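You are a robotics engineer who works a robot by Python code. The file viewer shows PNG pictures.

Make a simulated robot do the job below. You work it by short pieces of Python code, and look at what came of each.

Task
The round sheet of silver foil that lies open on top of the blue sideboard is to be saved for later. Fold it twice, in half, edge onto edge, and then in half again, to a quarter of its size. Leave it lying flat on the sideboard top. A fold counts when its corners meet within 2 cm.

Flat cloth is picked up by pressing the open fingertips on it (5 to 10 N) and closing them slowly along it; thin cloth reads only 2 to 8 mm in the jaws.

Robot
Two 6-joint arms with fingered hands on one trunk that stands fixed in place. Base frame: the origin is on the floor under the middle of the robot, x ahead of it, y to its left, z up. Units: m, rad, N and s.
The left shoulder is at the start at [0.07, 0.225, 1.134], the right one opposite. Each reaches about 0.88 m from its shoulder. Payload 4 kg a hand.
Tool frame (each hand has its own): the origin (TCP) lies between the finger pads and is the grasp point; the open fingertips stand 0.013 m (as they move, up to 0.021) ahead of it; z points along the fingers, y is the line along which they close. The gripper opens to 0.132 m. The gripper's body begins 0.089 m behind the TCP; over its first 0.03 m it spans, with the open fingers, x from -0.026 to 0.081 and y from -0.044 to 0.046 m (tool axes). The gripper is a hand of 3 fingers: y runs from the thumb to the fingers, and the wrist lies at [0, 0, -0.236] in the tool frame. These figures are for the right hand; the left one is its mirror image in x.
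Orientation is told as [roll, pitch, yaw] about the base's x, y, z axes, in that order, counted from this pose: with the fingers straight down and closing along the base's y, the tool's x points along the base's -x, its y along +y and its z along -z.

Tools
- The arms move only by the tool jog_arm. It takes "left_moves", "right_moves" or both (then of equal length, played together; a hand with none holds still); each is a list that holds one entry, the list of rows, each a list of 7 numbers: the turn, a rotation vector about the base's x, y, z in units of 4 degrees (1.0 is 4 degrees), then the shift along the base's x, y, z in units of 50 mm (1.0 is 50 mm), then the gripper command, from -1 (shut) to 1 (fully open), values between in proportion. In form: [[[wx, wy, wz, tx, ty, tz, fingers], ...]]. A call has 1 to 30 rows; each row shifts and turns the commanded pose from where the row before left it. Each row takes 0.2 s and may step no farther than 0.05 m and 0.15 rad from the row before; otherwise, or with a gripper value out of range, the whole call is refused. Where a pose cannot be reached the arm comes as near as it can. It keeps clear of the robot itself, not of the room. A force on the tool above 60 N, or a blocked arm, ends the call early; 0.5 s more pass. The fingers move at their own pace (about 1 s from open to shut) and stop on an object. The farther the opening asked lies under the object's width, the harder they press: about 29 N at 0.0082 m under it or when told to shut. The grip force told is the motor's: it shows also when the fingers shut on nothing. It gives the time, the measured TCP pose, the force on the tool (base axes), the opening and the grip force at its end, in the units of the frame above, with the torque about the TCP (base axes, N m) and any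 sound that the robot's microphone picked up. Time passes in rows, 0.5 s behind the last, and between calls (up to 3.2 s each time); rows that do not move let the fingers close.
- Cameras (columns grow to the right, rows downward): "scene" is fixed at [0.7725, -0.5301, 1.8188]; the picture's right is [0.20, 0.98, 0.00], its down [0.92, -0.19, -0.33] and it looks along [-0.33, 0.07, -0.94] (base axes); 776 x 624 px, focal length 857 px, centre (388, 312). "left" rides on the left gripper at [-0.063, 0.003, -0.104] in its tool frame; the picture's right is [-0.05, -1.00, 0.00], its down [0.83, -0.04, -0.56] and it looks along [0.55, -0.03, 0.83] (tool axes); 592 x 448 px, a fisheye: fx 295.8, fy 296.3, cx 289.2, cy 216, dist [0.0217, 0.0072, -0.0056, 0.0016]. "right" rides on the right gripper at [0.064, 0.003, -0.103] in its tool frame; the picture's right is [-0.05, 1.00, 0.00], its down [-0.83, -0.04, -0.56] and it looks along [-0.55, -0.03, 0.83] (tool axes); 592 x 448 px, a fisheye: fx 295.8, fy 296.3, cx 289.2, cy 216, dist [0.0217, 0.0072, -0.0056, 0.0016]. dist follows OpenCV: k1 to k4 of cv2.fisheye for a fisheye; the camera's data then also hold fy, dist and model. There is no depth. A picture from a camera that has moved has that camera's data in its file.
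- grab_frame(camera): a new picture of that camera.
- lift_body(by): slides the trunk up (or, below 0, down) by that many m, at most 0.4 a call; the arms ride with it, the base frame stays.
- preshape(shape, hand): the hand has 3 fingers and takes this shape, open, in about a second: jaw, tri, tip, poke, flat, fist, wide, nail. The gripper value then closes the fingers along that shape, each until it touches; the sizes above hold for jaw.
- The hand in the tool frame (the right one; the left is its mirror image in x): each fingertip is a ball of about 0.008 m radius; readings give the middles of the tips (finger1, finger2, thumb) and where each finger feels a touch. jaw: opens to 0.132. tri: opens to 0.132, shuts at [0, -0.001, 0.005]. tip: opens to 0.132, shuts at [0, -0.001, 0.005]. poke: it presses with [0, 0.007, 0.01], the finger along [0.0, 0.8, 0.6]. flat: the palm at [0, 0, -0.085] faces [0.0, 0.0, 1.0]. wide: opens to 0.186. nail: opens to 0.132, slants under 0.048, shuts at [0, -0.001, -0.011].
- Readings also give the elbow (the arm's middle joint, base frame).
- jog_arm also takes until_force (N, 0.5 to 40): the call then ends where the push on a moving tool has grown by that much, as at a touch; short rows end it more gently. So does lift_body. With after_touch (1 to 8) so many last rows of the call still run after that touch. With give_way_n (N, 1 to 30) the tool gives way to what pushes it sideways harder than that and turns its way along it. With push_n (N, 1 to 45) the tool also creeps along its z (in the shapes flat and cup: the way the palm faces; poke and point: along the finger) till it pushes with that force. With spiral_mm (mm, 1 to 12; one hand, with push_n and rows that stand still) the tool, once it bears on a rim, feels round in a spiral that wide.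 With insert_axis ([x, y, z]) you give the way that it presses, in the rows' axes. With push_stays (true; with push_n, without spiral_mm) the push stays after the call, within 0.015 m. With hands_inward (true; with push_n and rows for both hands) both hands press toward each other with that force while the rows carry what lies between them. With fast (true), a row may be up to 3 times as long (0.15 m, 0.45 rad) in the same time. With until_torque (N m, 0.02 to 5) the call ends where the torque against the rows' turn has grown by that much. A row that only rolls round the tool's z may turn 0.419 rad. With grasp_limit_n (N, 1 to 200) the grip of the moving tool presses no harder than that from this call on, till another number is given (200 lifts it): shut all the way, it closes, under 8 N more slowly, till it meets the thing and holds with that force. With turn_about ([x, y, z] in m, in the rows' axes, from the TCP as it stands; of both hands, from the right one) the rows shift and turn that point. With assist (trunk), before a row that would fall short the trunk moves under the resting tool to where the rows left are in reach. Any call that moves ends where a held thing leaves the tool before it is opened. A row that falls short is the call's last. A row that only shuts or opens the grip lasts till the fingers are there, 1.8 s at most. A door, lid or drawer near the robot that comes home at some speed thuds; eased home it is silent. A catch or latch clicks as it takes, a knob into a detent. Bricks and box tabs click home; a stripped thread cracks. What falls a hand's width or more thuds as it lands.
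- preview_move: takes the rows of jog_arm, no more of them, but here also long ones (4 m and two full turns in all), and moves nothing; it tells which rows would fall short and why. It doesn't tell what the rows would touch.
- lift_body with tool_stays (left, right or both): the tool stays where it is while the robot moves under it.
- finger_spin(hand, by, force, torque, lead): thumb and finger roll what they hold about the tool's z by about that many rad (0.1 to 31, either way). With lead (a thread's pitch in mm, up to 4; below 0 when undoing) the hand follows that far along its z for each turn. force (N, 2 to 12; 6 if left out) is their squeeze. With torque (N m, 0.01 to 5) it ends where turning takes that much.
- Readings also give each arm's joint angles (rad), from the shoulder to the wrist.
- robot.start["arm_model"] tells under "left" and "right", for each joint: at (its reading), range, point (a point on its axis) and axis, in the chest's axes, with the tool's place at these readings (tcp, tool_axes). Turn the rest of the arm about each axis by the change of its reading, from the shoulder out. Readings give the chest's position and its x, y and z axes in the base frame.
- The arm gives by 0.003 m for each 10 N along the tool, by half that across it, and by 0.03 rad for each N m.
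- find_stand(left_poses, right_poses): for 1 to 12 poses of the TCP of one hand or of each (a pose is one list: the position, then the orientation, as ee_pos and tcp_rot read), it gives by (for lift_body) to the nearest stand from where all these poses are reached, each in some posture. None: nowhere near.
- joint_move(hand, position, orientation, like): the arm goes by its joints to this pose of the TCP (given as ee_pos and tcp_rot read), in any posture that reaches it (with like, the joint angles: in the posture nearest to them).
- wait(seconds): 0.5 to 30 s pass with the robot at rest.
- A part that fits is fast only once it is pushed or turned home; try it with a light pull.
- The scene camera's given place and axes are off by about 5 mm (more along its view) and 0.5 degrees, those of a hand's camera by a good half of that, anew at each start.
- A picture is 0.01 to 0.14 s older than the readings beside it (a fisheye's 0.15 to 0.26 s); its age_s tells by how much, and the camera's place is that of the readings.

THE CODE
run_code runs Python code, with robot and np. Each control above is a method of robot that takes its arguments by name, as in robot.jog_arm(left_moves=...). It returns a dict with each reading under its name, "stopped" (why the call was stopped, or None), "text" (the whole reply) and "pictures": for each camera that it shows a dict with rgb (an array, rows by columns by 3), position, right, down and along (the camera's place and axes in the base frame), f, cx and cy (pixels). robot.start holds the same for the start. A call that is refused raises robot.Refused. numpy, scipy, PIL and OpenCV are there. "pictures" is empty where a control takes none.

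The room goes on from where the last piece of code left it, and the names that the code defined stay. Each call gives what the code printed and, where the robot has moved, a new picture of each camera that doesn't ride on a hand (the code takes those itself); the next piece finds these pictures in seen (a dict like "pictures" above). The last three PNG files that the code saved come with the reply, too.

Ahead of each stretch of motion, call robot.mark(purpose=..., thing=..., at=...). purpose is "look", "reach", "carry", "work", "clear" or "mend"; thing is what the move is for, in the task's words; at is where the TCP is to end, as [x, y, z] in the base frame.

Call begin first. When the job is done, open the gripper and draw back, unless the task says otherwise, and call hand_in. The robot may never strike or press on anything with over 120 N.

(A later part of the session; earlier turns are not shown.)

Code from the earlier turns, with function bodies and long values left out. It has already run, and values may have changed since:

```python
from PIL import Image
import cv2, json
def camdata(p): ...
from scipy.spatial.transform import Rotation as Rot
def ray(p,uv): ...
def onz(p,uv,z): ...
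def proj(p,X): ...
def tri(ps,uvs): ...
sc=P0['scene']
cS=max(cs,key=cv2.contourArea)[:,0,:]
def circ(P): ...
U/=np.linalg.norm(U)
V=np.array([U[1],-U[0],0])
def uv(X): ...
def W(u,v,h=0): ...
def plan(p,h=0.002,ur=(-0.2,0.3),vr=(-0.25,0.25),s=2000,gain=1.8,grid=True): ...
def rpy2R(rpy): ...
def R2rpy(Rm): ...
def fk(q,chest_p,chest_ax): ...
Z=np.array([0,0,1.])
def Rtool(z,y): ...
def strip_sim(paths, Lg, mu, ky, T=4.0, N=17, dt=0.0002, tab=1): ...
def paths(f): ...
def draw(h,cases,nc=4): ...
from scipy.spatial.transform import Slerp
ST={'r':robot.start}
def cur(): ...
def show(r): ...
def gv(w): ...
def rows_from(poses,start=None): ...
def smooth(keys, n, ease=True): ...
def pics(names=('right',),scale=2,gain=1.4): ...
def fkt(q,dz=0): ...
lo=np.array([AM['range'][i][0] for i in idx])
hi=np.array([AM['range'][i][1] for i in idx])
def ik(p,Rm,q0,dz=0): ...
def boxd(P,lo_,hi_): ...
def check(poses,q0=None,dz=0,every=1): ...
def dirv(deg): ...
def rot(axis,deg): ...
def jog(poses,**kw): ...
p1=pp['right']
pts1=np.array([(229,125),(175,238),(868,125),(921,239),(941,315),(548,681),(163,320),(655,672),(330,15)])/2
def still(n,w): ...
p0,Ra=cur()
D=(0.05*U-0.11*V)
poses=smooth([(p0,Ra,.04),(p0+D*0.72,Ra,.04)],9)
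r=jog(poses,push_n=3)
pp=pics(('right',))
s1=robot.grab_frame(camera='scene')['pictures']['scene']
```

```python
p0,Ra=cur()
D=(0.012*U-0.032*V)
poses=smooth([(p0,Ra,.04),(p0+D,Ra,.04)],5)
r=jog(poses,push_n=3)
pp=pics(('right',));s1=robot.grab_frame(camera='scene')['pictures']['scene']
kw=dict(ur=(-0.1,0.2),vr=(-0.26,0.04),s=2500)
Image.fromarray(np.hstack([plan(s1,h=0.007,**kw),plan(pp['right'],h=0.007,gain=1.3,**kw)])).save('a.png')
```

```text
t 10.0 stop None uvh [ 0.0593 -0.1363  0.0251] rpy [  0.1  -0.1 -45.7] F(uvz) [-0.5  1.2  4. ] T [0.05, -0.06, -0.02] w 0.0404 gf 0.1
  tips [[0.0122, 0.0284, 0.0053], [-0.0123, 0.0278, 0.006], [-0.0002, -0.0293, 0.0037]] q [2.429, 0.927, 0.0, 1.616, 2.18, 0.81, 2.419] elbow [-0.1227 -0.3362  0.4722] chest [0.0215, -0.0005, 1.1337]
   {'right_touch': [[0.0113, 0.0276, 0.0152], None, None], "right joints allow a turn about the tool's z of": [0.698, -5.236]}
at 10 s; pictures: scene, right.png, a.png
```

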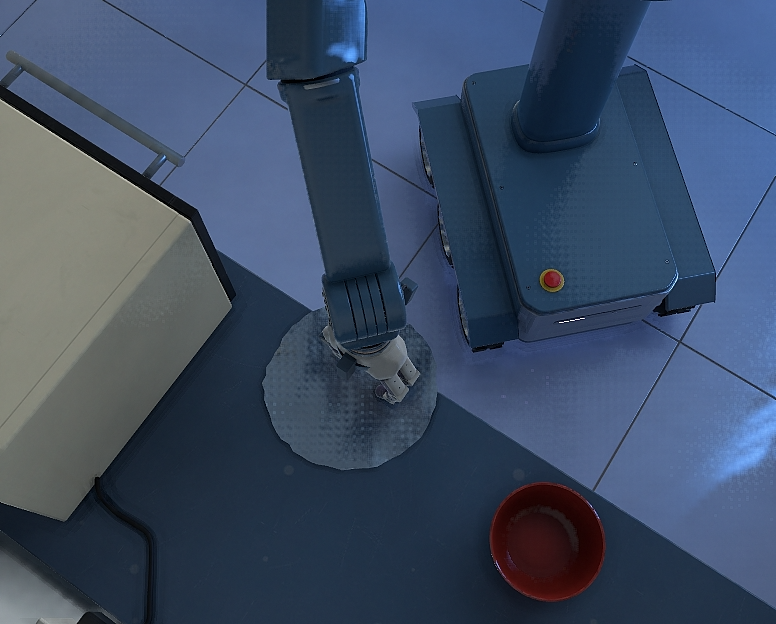

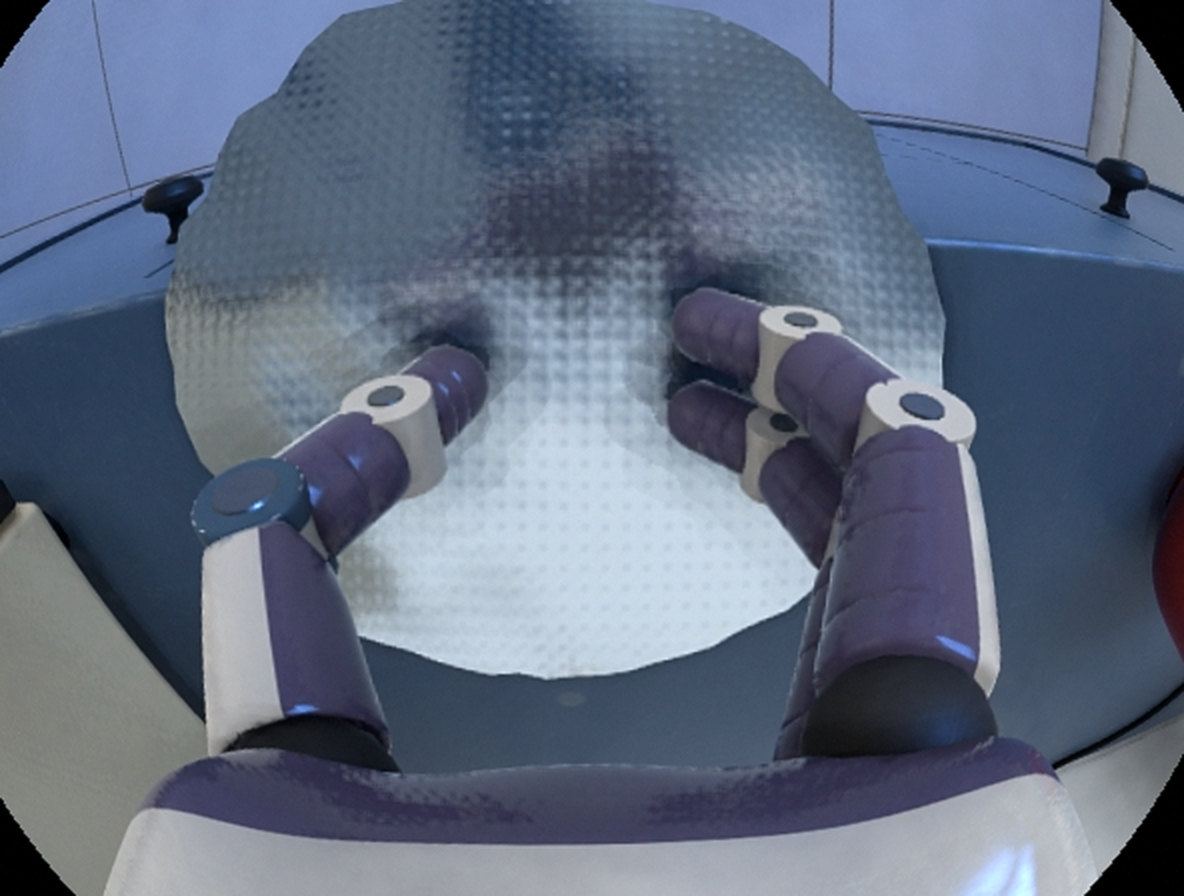

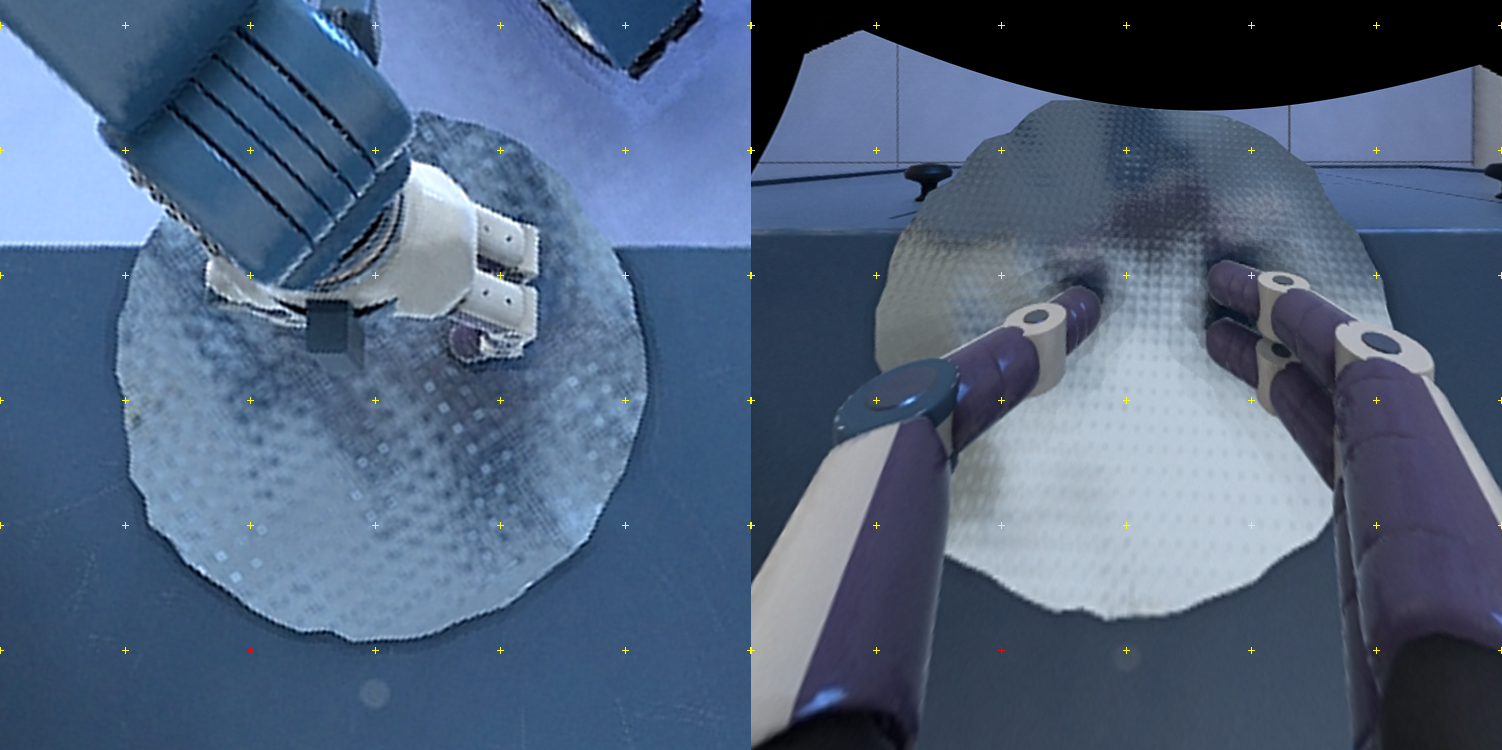

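```python
p2=pp['right']
p,Rm=cur()
im=np.clip(p2['rgb']*1.4,0,255).astype(np.uint8);im=cv2.resize(im,None,fx=3,fy=3,interpolation=cv2.INTER_CUBIC)
for t in ST['r']['right_fingertips']:
    X=p+Rm@np.array(t);q=proj(p2,X)[0];d=np.linalg.norm(X-np.array(p2['position']))
    cv2.circle(im,(int((q[0]+.5)*3),int((q[1]+.5)*3)),int(0.009/d*296*3),(255,255,0),1);print(q,d)
Image.fromarray(im[300:900,450:1400]).save('a.png')
A=cv2.cvtColor(p1['rgb'],cv2.COLOR_RGB2GRAY);B=cv2.cvtColor(p2['rgb'],cv2.COLOR_RGB2GRAY)
im=np.stack([A,B,B],-1);Image.fromarray(np.clip(im*1.7,0,255).astype(np.uint8)).resize((1776,1344),Image.LANCZOS).save('b.png')
```

```text
[352.94150465 172.44061561] 0.12174935231984958
[348.06603027 221.15385258] 0.13449170211303196
[216.89805699 206.79774692] 0.1286244517803304
at 10 s; pictures: a.png, b.png
```

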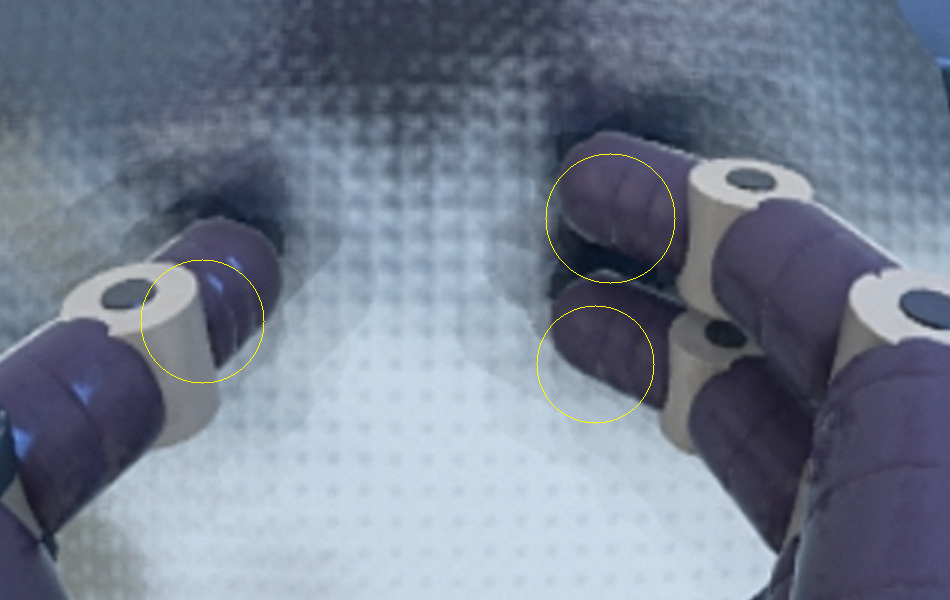

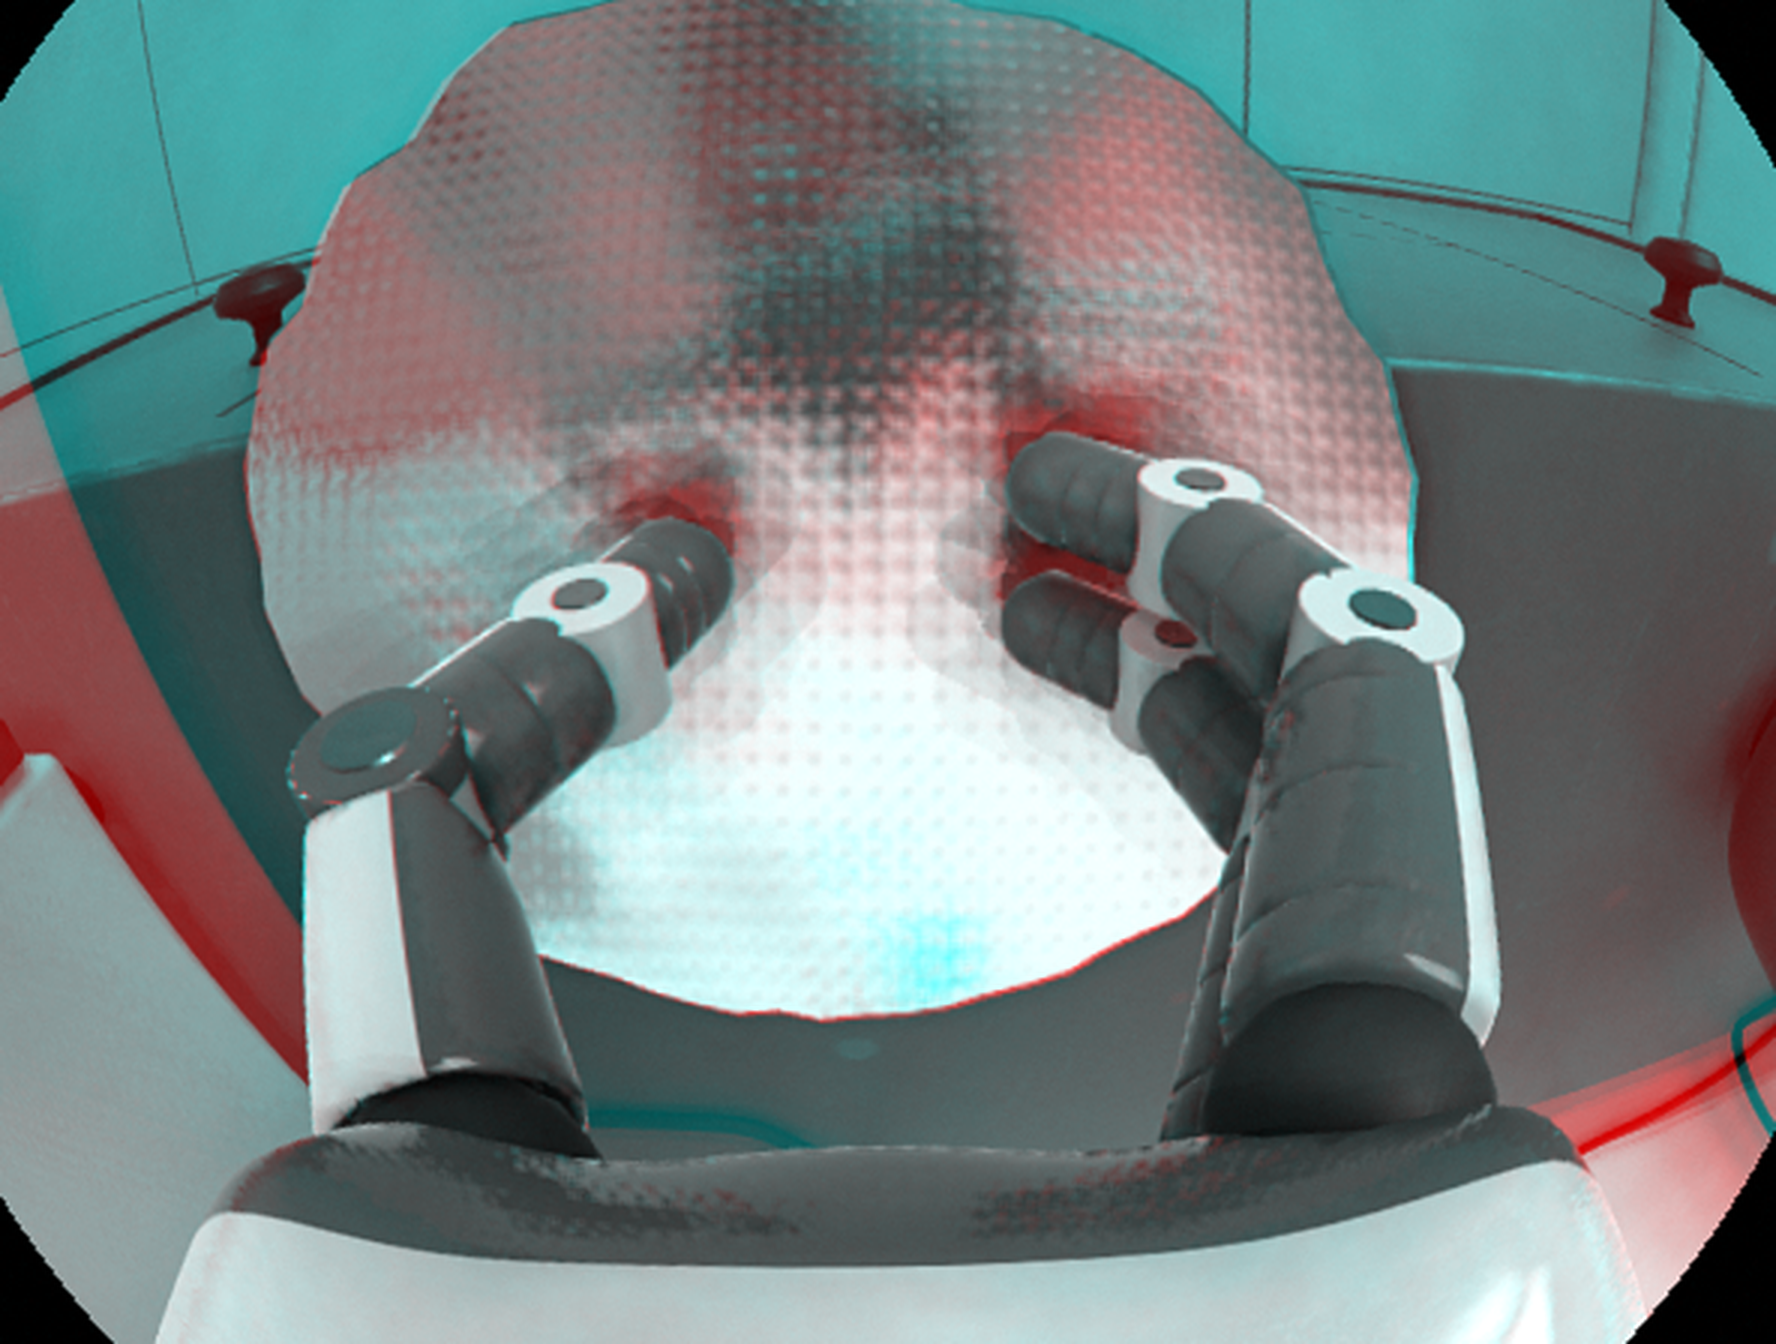

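```python
p,Rm=cur()
def tool_cam(pic,p,Rm):
    q=dict(pic);q['position']=Rm.T@(np.array(pic['position'])-p)
    for k in('right','down','along'): q[k]=Rm.T@np.array(pic[k])
    return q
tc=tool_cam(p2,p,Rm);print(np.round(tc['position'],4))
CORR=np.array([-0.0045,-0.002,0.0])   # mount correction in tool axes, from the fingertips
tc['position']=tc['position']+CORR
print(proj(tc,ST['r']['right_fingertips']))
def onx(c,px,x):
    d=ray(c,px)[0];o=c['position'];return np.round(o+d*(x-o[0])/d[0],4)
print(onx(tc,(799/2,319/2),0.022),onx(tc,(920/2,405/2),0.023),onx(tc,(386/2,396/2),0.010),onx(tc,(243/2,491/2),0.012))
def fix(pic):
    p,Rm=cur();q=dict(pic);q['position']=np.array(pic['position'])+Rm@CORR;return q
p2c=fix(p2)
Image.fromarray(np.hstack([plan(s1,h=0.007,**kw),plan(p2c,h=0.007,gain=1.3,**kw)])).save('a.png')
print('edge',uv(onz(p2c,[(20/2,326/2),(160/2,293/2),(935/2,241/2),(1170/2,260/2)],0.796)))
```

```text
[ 0.0641  0.0049 -0.1023]
[[358.35708073 162.17483495]
 [353.07692939 212.60196873]
 [219.5520326  197.49641115]]
[ 0.022   0.0376 -0.0153] [ 0.023   0.0445 -0.0447] [ 0.01   -0.0339 -0.0136] [ 0.012  -0.0485 -0.0426]
edge [[-0.1064 -0.1629  0.006 ]
 [-0.0442 -0.163   0.006 ]
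 [ 0.1437 -0.1631  0.006 ]
 [ 0.2358 -0.1654  0.006 ]]
at 10 s; pictures: a.png
```

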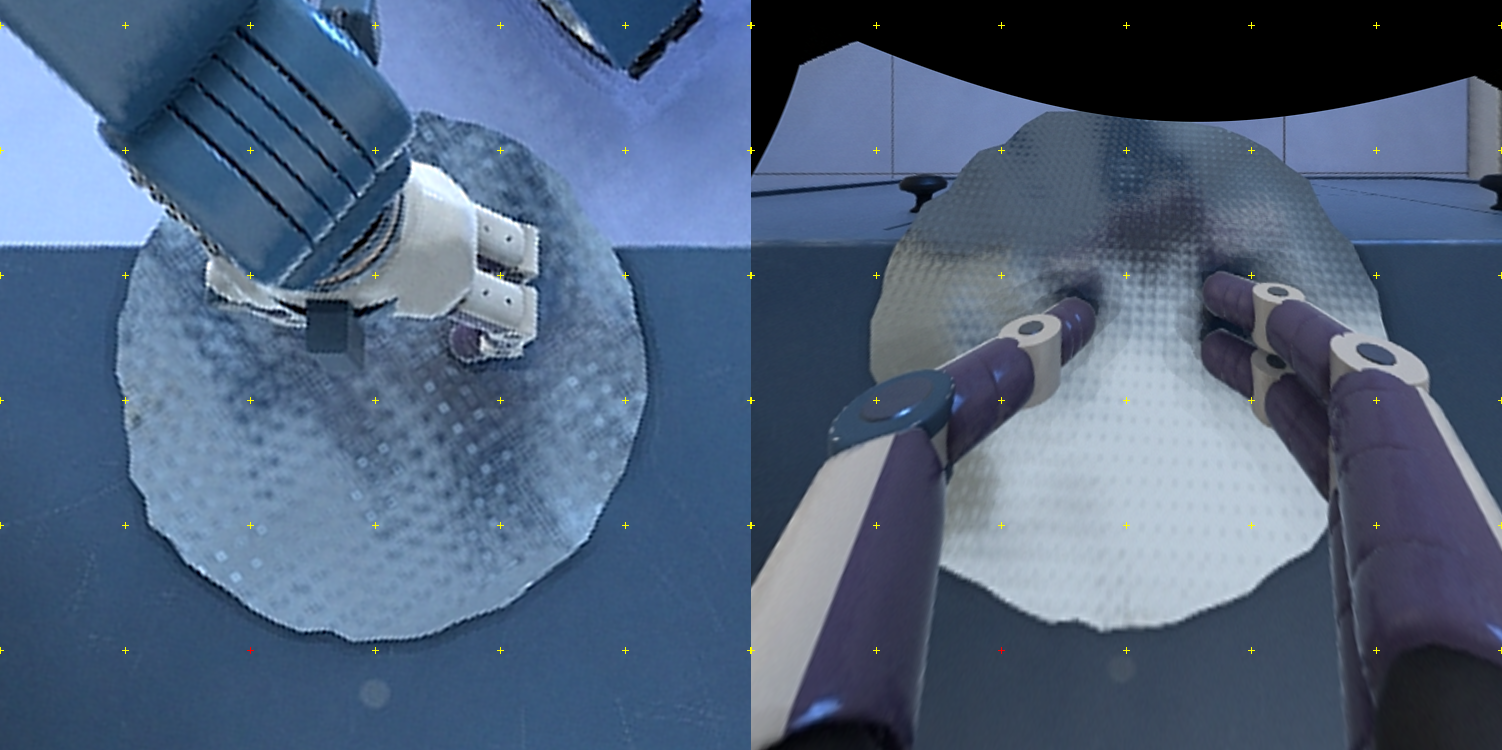

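```python
def handpts(p,Rm,w):
    o=w/2+0.008;k=(w-0.04)/2
    P=[]
    for x in(0.012,-0.012):
        P+=[(x,o,0.005),(x,0.038+k*0.85,-0.015),(x,0.045+k*0.55,-0.045),(x,0.036,-0.09)]
    P+=[(0,-o,0.004),(0,-0.036-k*0.85,-0.014),(0,-0.049-k*0.55,-0.043),(0,-0.036,-0.09),(0.072,0,-0.10),(0.072,0,-0.125),(-0.055,0,-0.15)]
    return uv(p+np.array(P)@Rm.T)
Cn=W(0.0515,-0.1105);HF=0.007
d1=dirv(-35);ax1=np.cross(Z,d1);Rg=Rtool(d1,-Z)
p0,Ra=cur()
sl=Slerp([0,1],Rot.from_matrix([Ra,Rg]))
keys=[(p0,Ra,.04),(p0+Z*0.018-d1*0.004,sl(0.04).as_matrix(),.04),(Cn-d1*0.10+Z*0.062,sl(0.45).as_matrix(),.045),(Cn-d1*0.145+Z*0.04,sl(0.8).as_matrix(),.05),(Cn-d1*0.135+Z*HF,Rg,.05)]
poses=smooth(keys,20)
q=check(poses,every=3)
for p,Rm,w in poses:
    H=handpts(p,Rm,w);rr=np.hypot(H[:,0]-0.0515,H[:,1]+0.1105)
    dd=np.hypot(np.maximum(rr-0.108,0),H[:,2]-HF)-0.01
    dt=np.hypot(np.maximum(-0.163-H[:,1],0),np.maximum(H[:,2]-HF,0))-0.01
    print(round(dd.min(),3),round(dt.min(),3),end=' | ')
print(robot.preview_move(right_moves=[rows_from(poses)])['text'])
```

```text
0 [ 0.0605 -0.138   0.0369] [2.46 0.91 1.64 2.14 0.84 2.46] err 0.0 0.0 elb [-0.1  -0.32  0.47] wr [ 0.07 -0.14  0.27] oven 0.171
3 [ 0.0702 -0.1495  0.0516] [2.45 0.75 1.74 2.01 0.86 2.62] err 0.0 0.0 elb [-0.06 -0.33  0.5 ] wr [ 0.12 -0.18  0.28] oven 0.218
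6 [ 0.0914 -0.1728  0.0599] [2.37 0.44 1.84 1.92 0.86 2.83] err 0.0 0.0 elb [ 0.04 -0.35  0.53] wr [ 0.18 -0.24  0.27] oven 0.265
9 [ 0.1131 -0.1978  0.0615] [2.24 0.09 1.88 1.9  0.92 2.99] err 0.0 0.0 elb [ 0.14 -0.4   0.51] wr [ 0.25 -0.3   0.23] oven 0.314
12 [ 0.1305 -0.2228  0.0505] [ 2.07 -0.18  1.8   1.94  1.08  3.  ] err 0.004 0.047 elb [ 0.22 -0.44  0.46] wr [ 0.29 -0.36  0.16] oven 0.355
15 [ 0.1344 -0.2289  0.034 ] [ 1.87 -0.25  1.69  1.85  1.31  3.  ] err 0.0075 0.083 elb [ 0.24 -0.45  0.4 ] wr [ 0.3  -0.39  0.09] oven 0.368
18 [ 0.1306 -0.2235  0.0127] [ 1.67 -0.22  1.56  1.71  1.52  3.  ] err 0.0091 0.092 elb [ 0.24 -0.44  0.34] wr [ 0.29 -0.4   0.02] oven 0.362
19 [ 0.1289 -0.2211  0.007 ] [ 1.62 -0.21  1.53  1.66  1.57  3.  ] err 0.0091 0.089 elb [ 0.24 -0.43  0.32] wr [ 0.28 -0.4   0.01] oven 0.358
0.014 0.014 | 0.02 0.02 | 0.022 0.022 | 0.023 0.023 | 0.024 0.025 | 0.024 0.027 | 0.023 0.028 | 0.022 0.028 | 0.022 0.03 | 0.023 0.033 | 0.024 0.036 | 0.026 0.041 | 0.029 0.045 | 0.031 0.048 | 0.03 0.049 | 0.028 0.047 | 0.027 0.045 | 0.027 0.043 | 0.028 0.04 | 0.03 0.037 | right hand would fall short: row 14, 16, 18 (row 14: joint 6 at its end (1 is at the shoulder); short by 0.008 m and 0.105 rad; another posture of the arm reaches the last pose; with assist the robot looks for a place from which the rows are in reach)
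right fingertips at the last pose, as now bent (base frame): [[0.466, -0.393, 0.767], [0.489, -0.389, 0.767], [0.478, -0.39, 0.824]]
at 10 s; pictures: scene
```

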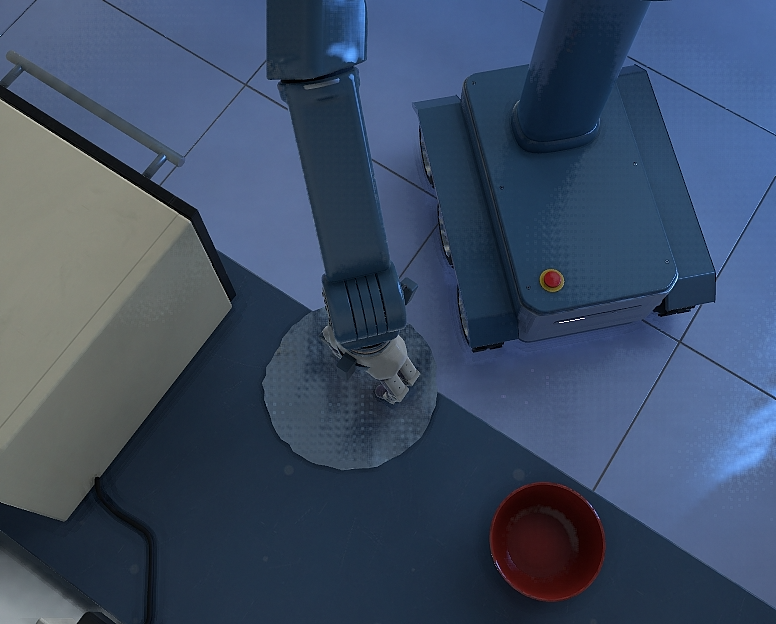

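```python
hi_save=hi.copy();lo_save=lo.copy()
hi[-1]=4.5
for dz in [0,-0.1,-0.17,-0.24]:
    for hd in [-45,-35,-20,0]:
        d=dirv(hd);out=[]
        for pitch,rr,h in [(0,0.135,HF),(0,0.097,HF),(20,0.097,HF),(45,0.06,0.14),(90,0.0,0.2),(15,0.04,0.03)]:
            q,ep,er=ik(Cn-d*rr+Z*h,rot(np.cross(Z,d),pitch)@Rtool(d,-Z),[1.9,0.2,0,1.7,1.7,1.3,2.8],dz)
            out.append(f"{q[1]:5.2f} {q[5]:4.2f} {q[6]:4.2f}{'!' if ep>0.002 else ' '}")
        print(dz,hd,' | '.join(out))
hi[:]=hi_save
```

```text
0 -45 -0.18 1.61 2.94  | -0.09 1.59 2.95  | -0.07 1.23 2.93  |  0.28 1.01 2.48  |  0.89 1.24 1.51  |  0.08 1.32 2.94 
0 -35 -0.21 1.56 3.14  | -0.10 1.57 3.14  | -0.07 1.20 3.12  |  0.37 0.99 2.52  |  0.89 1.24 1.33  |  0.11 1.33 3.08 
0 -20 -0.17 1.64 3.44  | -0.03 1.67 3.39  |  0.03 1.34 3.35  |  0.66 1.11 2.44  |  0.89 1.24 1.07  |  0.24 1.46 3.21 
0 0  0.13 2.01 3.58! |  0.28 2.01 3.44  |  0.51 1.74 3.19  |  1.46 1.52 1.75! |  0.89 1.24 0.72  |  0.68 1.69 3.01 
-0.1 -45 -0.23 1.56 2.90  | -0.12 1.56 2.92  | -0.09 1.22 2.82  |  0.28 1.13 2.23  |  0.76 1.44 1.41  |  0.10 1.35 2.83 
-0.1 -35 -0.28 1.48 3.10  | -0.13 1.52 3.11  | -0.09 1.16 3.00  |  0.36 1.08 2.23  |  0.76 1.44 1.23  |  0.14 1.34 2.95 
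-0.1 -20 -0.26 1.54 3.43  | -0.04 1.64 3.36  |  0.04 1.29 3.23  |  0.62 1.14 2.14  |  0.76 1.44 0.97  |  0.34 1.48 3.03 
-0.1 0  0.14 2.01 3.54! |  0.39 2.01 3.27! |  0.94 1.76 2.66! |  0.78 1.21 2.01! |  0.76 1.44 0.62  |  1.28 1.65 2.28 
-0.17 -45 -0.27 1.52 2.82  | -0.14 1.54 2.85  | -0.10 1.23 2.70  |  0.25 1.22 2.05  |  0.66 1.59 1.32  |  0.11 1.37 2.71 
-0.17 -35 -0.34 1.40 3.01  | -0.16 1.48 3.03  | -0.10 1.14 2.85  |  0.32 1.15 2.01  |  0.66 1.59 1.15  |  0.16 1.35 2.81 
-0.17 -20 -0.34 1.41 3.36  | -0.06 1.59 3.28  |  0.05 1.23 3.06  |  0.38 1.10 1.94! |  0.66 1.59 0.88  |  0.40 1.47 2.85 
-0.17 0  0.14 2.01 3.47! |  0.55 2.01 3.01! |  0.79 1.66 2.64! |  0.47 1.08 1.86! |  0.66 1.59 0.53  |  1.57 1.71 1.82!
-0.24 -45 -0.29 1.49 2.70  | -0.15 1.53 2.74  | -0.10 1.25 2.54  |  0.22 1.33 1.87  |  0.56 1.79 1.21  |  0.11 1.39 2.56 
-0.24 -35 -0.39 1.33 2.87  | -0.18 1.44 2.90  | -0.11 1.13 2.66  |  0.25 1.25 1.80! |  0.56 1.79 1.04  |  0.16 1.35 2.63 
-0.24 -20 -0.40 1.28 3.23! | -0.07 1.51 3.14  |  0.05 1.15 2.84  |  0.27 1.20 1.65! |  0.56 1.79 0.77  |  0.43 1.44 2.63 
-0.24 0  0.17 2.01 3.34! |  0.56 2.01 2.90! |  0.83 1.49 2.29! |  0.35 1.15 1.36! |  0.56 1.79 0.43  |  1.28 1.72 1.96!
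at 10 s; pictures: none, as the robot has not moved
```

```python
d1=dirv(-36);ax1=np.cross(Z,d1);a1=dirv(-47);Rg=Rtool(a1,-Z)
G1=Cn-d1*0.098+Z*HF
p0,Ra=cur()
sl=Slerp([0,1],Rot.from_matrix([Ra,Rg]))
keys=[(p0,Ra,.04),(p0+Z*0.018-d1*0.004,sl(0.04).as_matrix(),.04),(Cn-d1*0.09+Z*0.058,sl(0.45).as_matrix(),.045),(G1-a1*0.042+Z*0.03,sl(0.8).as_matrix(),.05),(G1-a1*0.036,Rg,.05)]
poses=smooth(keys,18)
q=check(poses,every=3)
for p,Rm,w in poses:
    H=handpts(p,Rm,w);rr=np.hypot(H[:,0]-0.0515,H[:,1]+0.1105)
    dd=np.hypot(np.maximum(rr-0.108,0),H[:,2]-HF)-0.01
    print(round(dd.min(),3),end=' | ')
pv=robot.preview_move(right_moves=[rows_from(poses)])['text'];print(pv)
if pv.startswith('every row'):
    robot.mark(purpose='reach',thing='rim of the foil',at=list(G1))
    r=jog(poses)
    pp=pics(('right','left'));s1=robot.grab_frame(camera='scene')['pictures']['scene']
    Image.fromarray(plan(s1,h=0.006,**kw)).save('a.png')
```

```text
0 [ 0.0606 -0.1381  0.0379] [2.46 0.91 1.64 2.14 0.85 2.46] err 0.0 0.0 elb [-0.1  -0.32  0.48] wr [ 0.07 -0.14  0.27] oven 0.172
3 [ 0.0715 -0.1498  0.051 ] [2.42 0.7  1.71 2.05 0.87 2.62] err 0.0 0.0 elb [-0.04 -0.33  0.5 ] wr [ 0.13 -0.17  0.28] oven 0.222
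6 [ 0.0933 -0.1721  0.0573] [2.3  0.36 1.76 2.02 0.91 2.79] err 0.0 0.0 elb [ 0.07 -0.35  0.52] wr [ 0.2  -0.23  0.26] oven 0.273
9 [ 0.1187 -0.1976  0.0549] [2.14 0.02 1.73 2.04 1.04 2.91] err 0.0 0.0 elb [ 0.17 -0.4   0.48] wr [ 0.28 -0.29  0.2 ] oven 0.328
12 [ 0.1393 -0.2179  0.0398] [ 1.92 -0.18  1.61  2.01  1.27  2.95] err 0.0 0.0 elb [ 0.23 -0.43  0.42] wr [ 0.32 -0.35  0.12] oven 0.367
15 [ 0.1386 -0.2174  0.0197] [ 1.7  -0.2   1.47  1.87  1.5   2.97] err 0.0 0.0 elb [ 0.24 -0.43  0.35] wr [ 0.32 -0.37  0.04] oven 0.369
17 [ 0.1354 -0.2143  0.007 ] [ 1.59 -0.18  1.38  1.79  1.61  2.96] err 0.0 0.0 elb [ 0.24 -0.43  0.31] wr [ 0.31 -0.38  0.01] oven 0.365
0.015 | 0.02 | 0.021 | 0.021 | 0.021 | 0.021 | 0.019 | 0.017 | 0.015 | 0.015 | 0.017 | 0.021 | 0.024 | 0.023 | 0.022 | 0.023 | 0.026 | 0.028 | every row is in reach
right fingertips at the last pose, as now bent (base frame): [[0.474, -0.391, 0.767], [0.498, -0.392, 0.767], [0.486, -0.391, 0.824]]
t 14.0 stop None uvh [ 0.1363 -0.217   0.0053] rpy [-90.    0.3  -2.3] F(uvz) [0.1 0.4 0.2] T [-0.01, -0.01, 0.02] w 0.0493 gf 0.0
  tips [[0.0119, 0.0321, 0.0053], [-0.0119, 0.0324, 0.0048], [-0.0002, -0.0324, 0.0037]] q [1.587, -0.185, 0.0, 1.381, 1.792, 1.613, 2.955] elbow [ 0.2233 -0.4455  0.3167] chest [0.022, -0.0008, 1.1337]
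   {"right joints allow a turn about the tool's z of": [0.0, -5.76]}
at 14 s; pictures: scene, right.png, left.png, a.png
```

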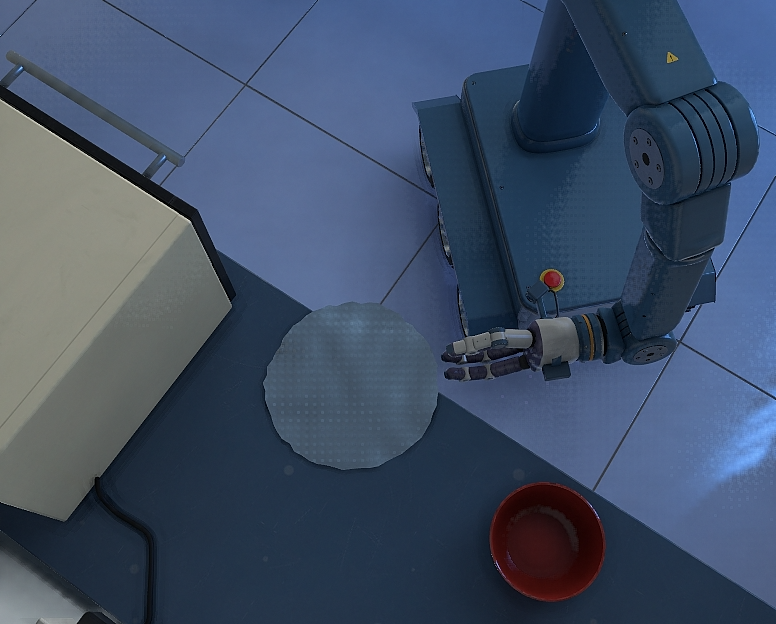

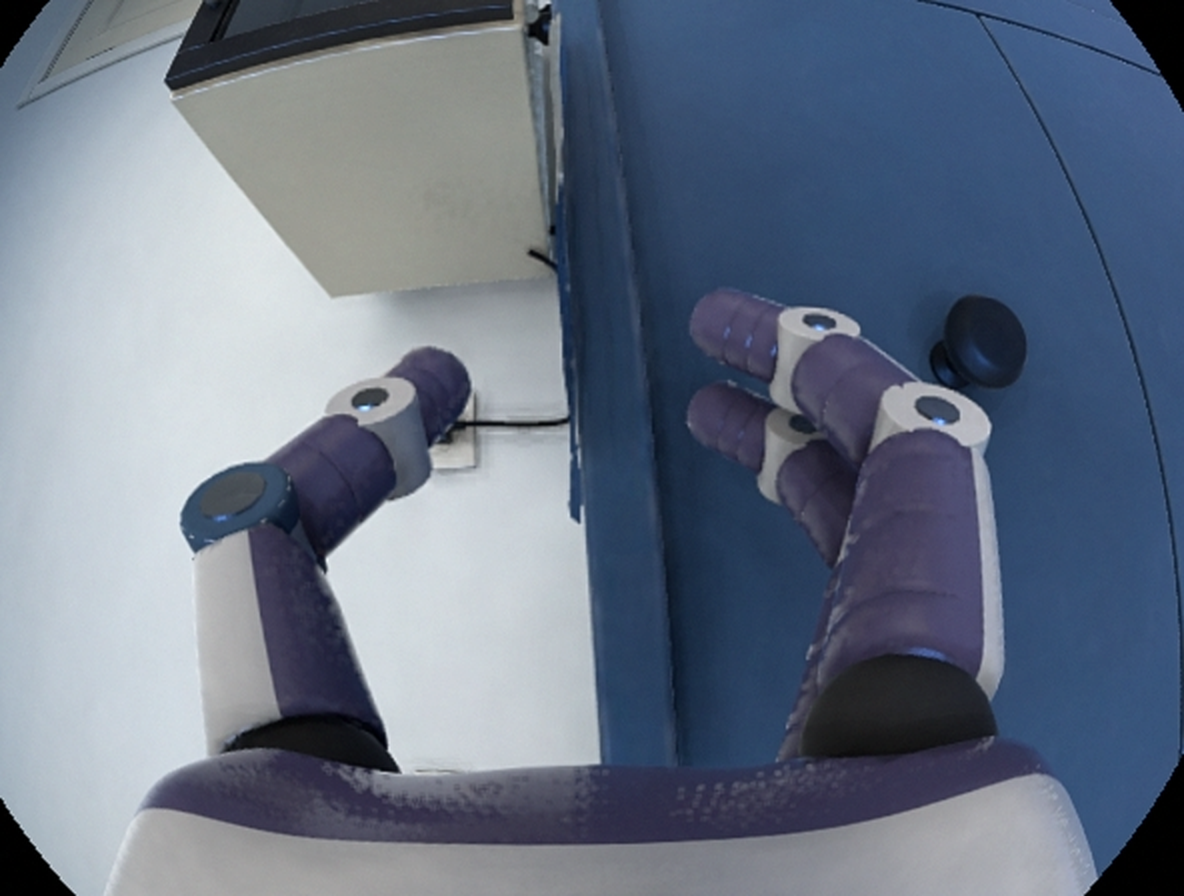

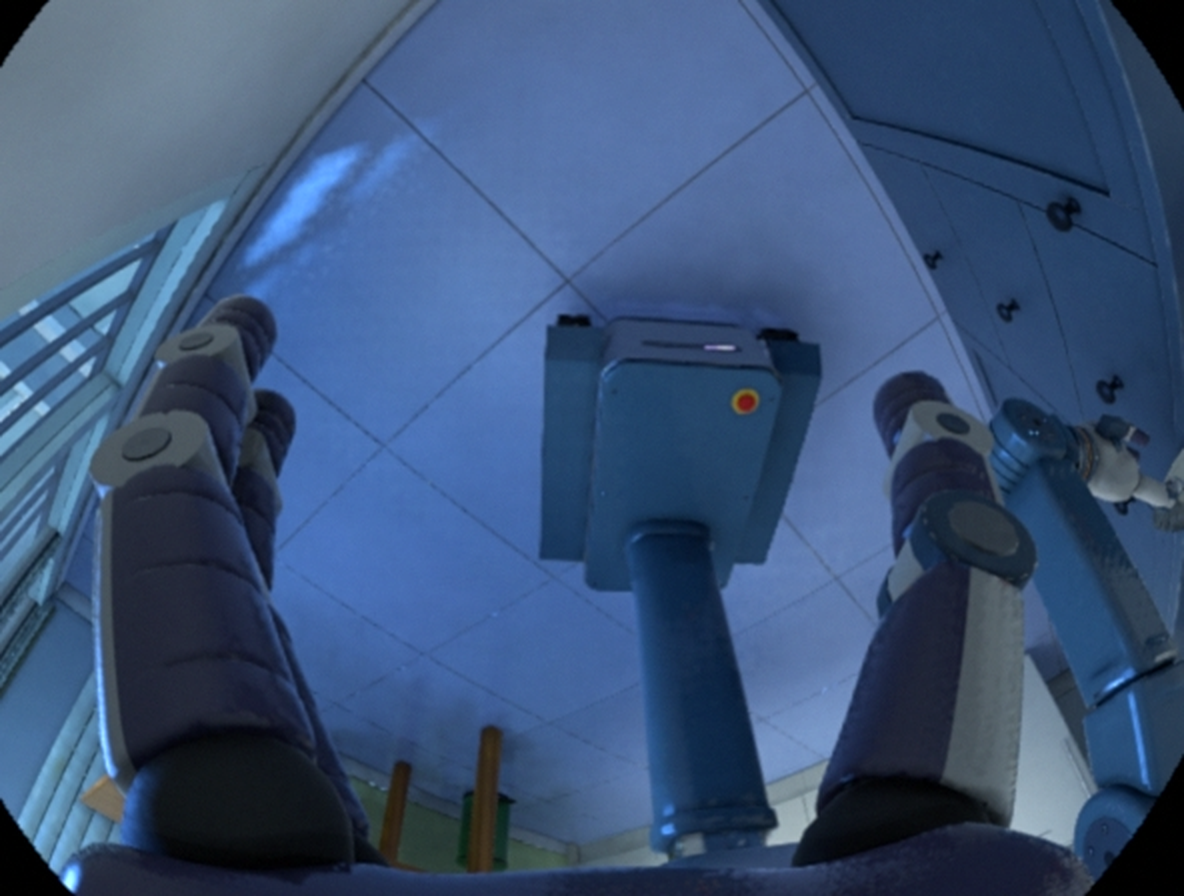

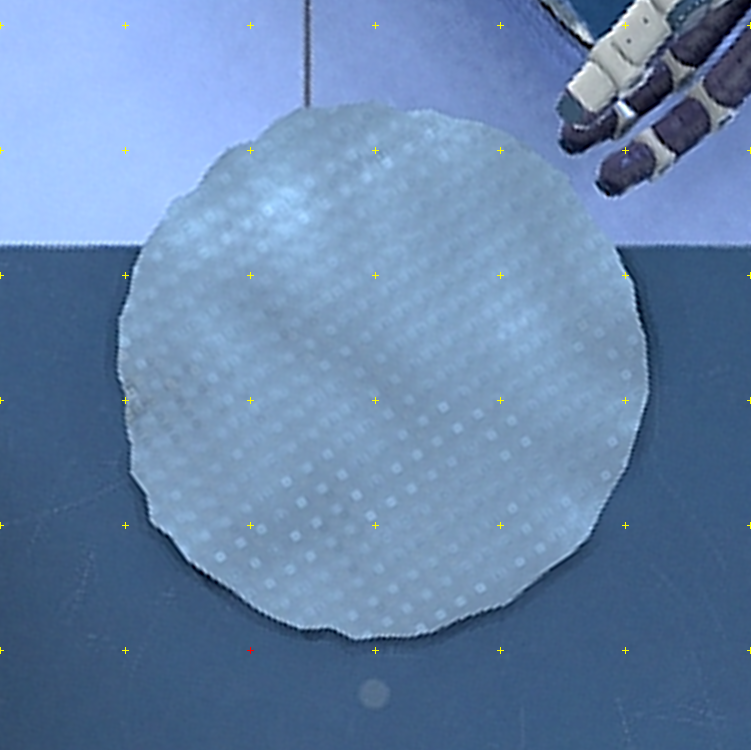

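```python
p3=fix(pp['right'])
def view(pic,target,fov=50,size=(1200,800),up=Z,gain=1.5):
    o=np.array(pic['position']);a=np.array(target)-o;a/=np.linalg.norm(a);rt=np.cross(a,up);rt/=np.linalg.norm(rt);dn=np.cross(a,rt)
    f=size[0]/2/np.tan(np.radians(fov/2));xx,yy=np.meshgrid(np.arange(size[0])-size[0]/2,np.arange(size[1])-size[1]/2)
    X=o+a+xx.reshape(-1,1)/f*rt+yy.reshape(-1,1)/f*dn;q=proj(pic,X).astype(np.float32)
    im=cv2.remap(pic['rgb'].astype(np.float32)*gain,q[:,0].reshape(xx.shape),q[:,1].reshape(xx.shape),cv2.INTER_CUBIC)
    return np.clip(im,0,255).astype(np.uint8),dict(position=o,right=rt,down=dn,along=a,f=f,cx=size[0]/2,cy=size[1]/2)
im,vc_=view(p3,W(0.06,-0.17,0.005),fov=75,size=(1500,600))
im2=im.copy()
for h,col in[(0,(255,0,0)),(0.01,(0,255,0))]:
    for q in proj(vc_,[Cn-dirv(a)*0.106+Z*h for a in range(-60,61,10)]): cv2.circle(im2,(int(q[0]),int(q[1])),2,col,-1)
    for q in proj(vc_,[W(u,-0.163,h) for u in np.arange(0.15,0.2,0.01)]): cv2.drawMarker(im2,(int(q[0]),int(q[1])),col,cv2.MARKER_CROSS,6)
Image.fromarray(np.vstack([im,im2])).save('a.png');print(uv(p3['position']))
```

```text
[[ 0.1721 -0.3295  0.0039]]
at 14 s; pictures: a.png
```

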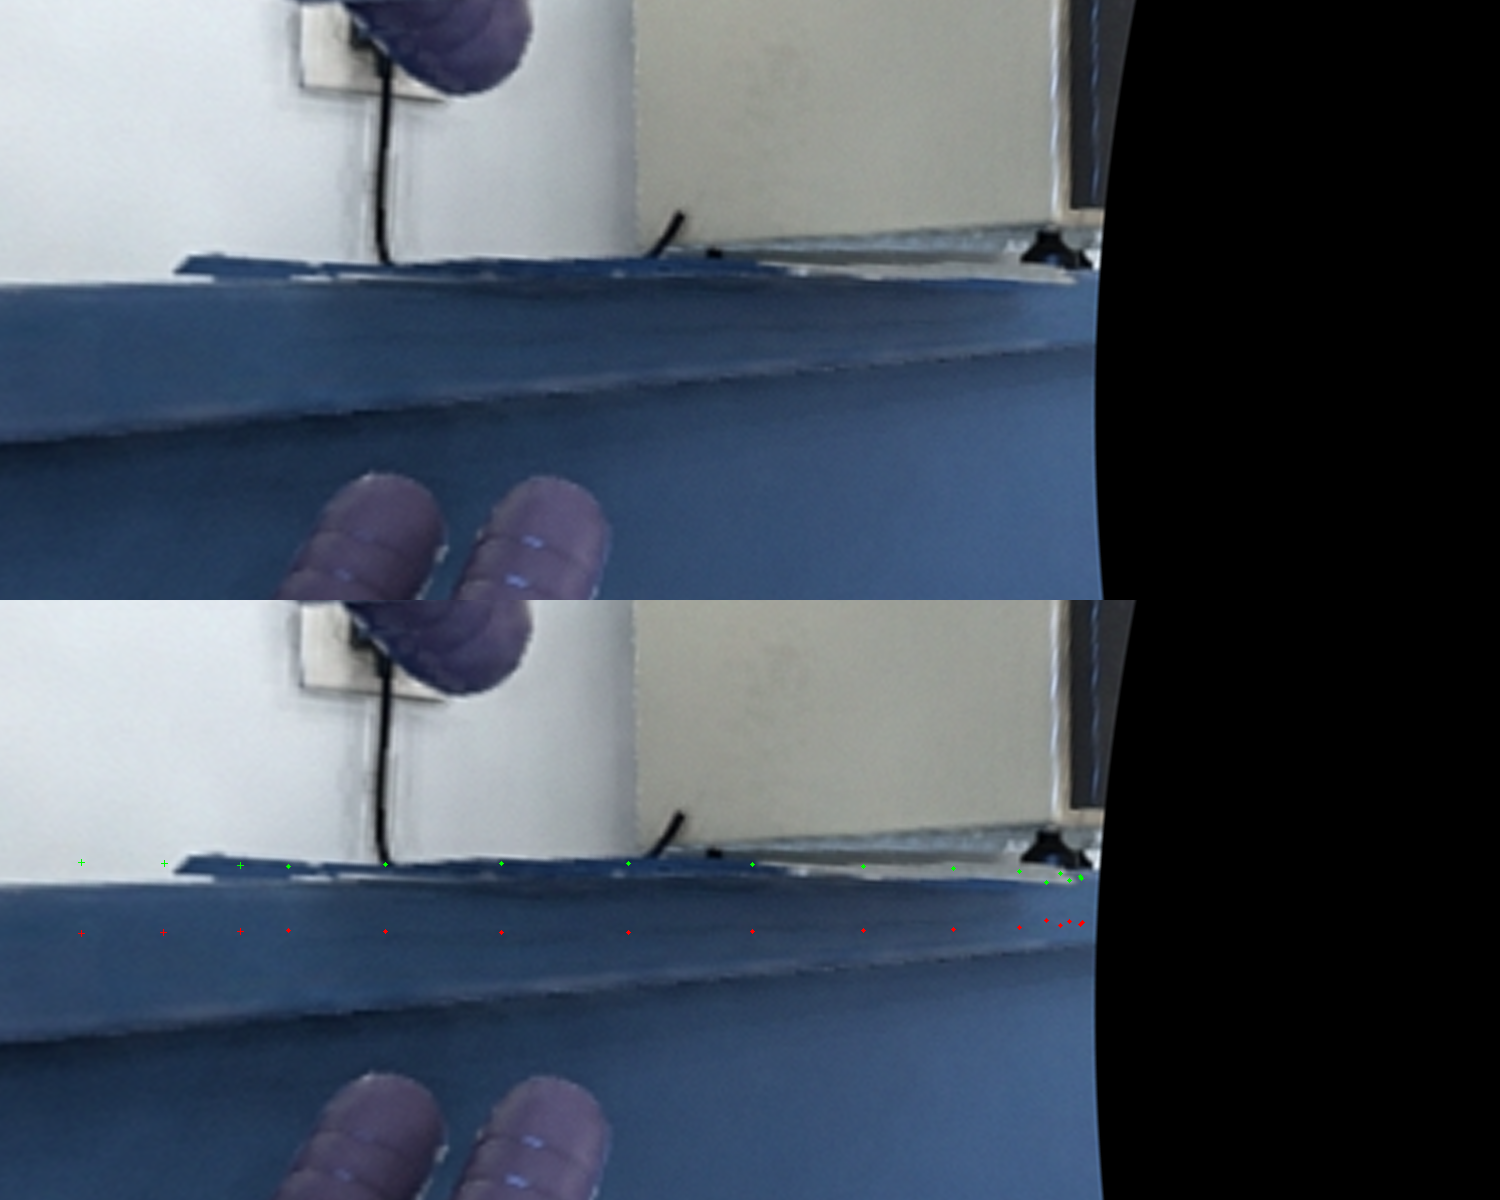

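```python
HF=0.0095;HT=0.007
G1=Cn-d1*0.097+Z*HF
p0,Ra=cur()
poses=smooth([(p0,Ra,.05),(G1-a1*0.012,Rg,.034),(G1,Rg,.022)],6)+[(G1,Rg,w) for w in(.014,.008,.003,0,0)]
r=jog(poses,grasp_limit_n=6)
pp=pics(('right',));s1=robot.grab_frame(camera='scene')['pictures']['scene']
Image.fromarray(plan(s1,h=HF,**kw)).save('a.png')
im,_=view(fix(pp['right']),cur()[0],fov=60,size=(1200,700));Image.fromarray(im).save('b.png')
```

```text
t 35.8 stop None uvh [ 0.1077 -0.1868  0.0089] rpy [-89.8  -0.1  -2.3] F(uvz) [-0.4  0.1 -1.5] T [0.02, 0.05, -0.02] w 0.0225 gf 6.0
  tips [[0.0124, 0.0175, 0.0031], [-0.0127, 0.0226, 0.0048], [0.0005, -0.0151, 0.0021]] q [1.606, -0.087, 0.0, 1.419, 1.698, 1.59, 2.978] elbow [ 0.201  -0.416   0.3252] chest [0.0221, -0.0009, 1.1337]
   {'left_mean force': [-0.03, 0.02, 0.0], 'right_mean force': [-0.28, -0.43, -2.75], 'right_touch': [None, [-0.0161, 0.0217, 0.014], None], "right joints allow a turn about the tool's z of": [0.0, -5.76]}
at 37 s; pictures: scene, right.png, a.png, b.png
```

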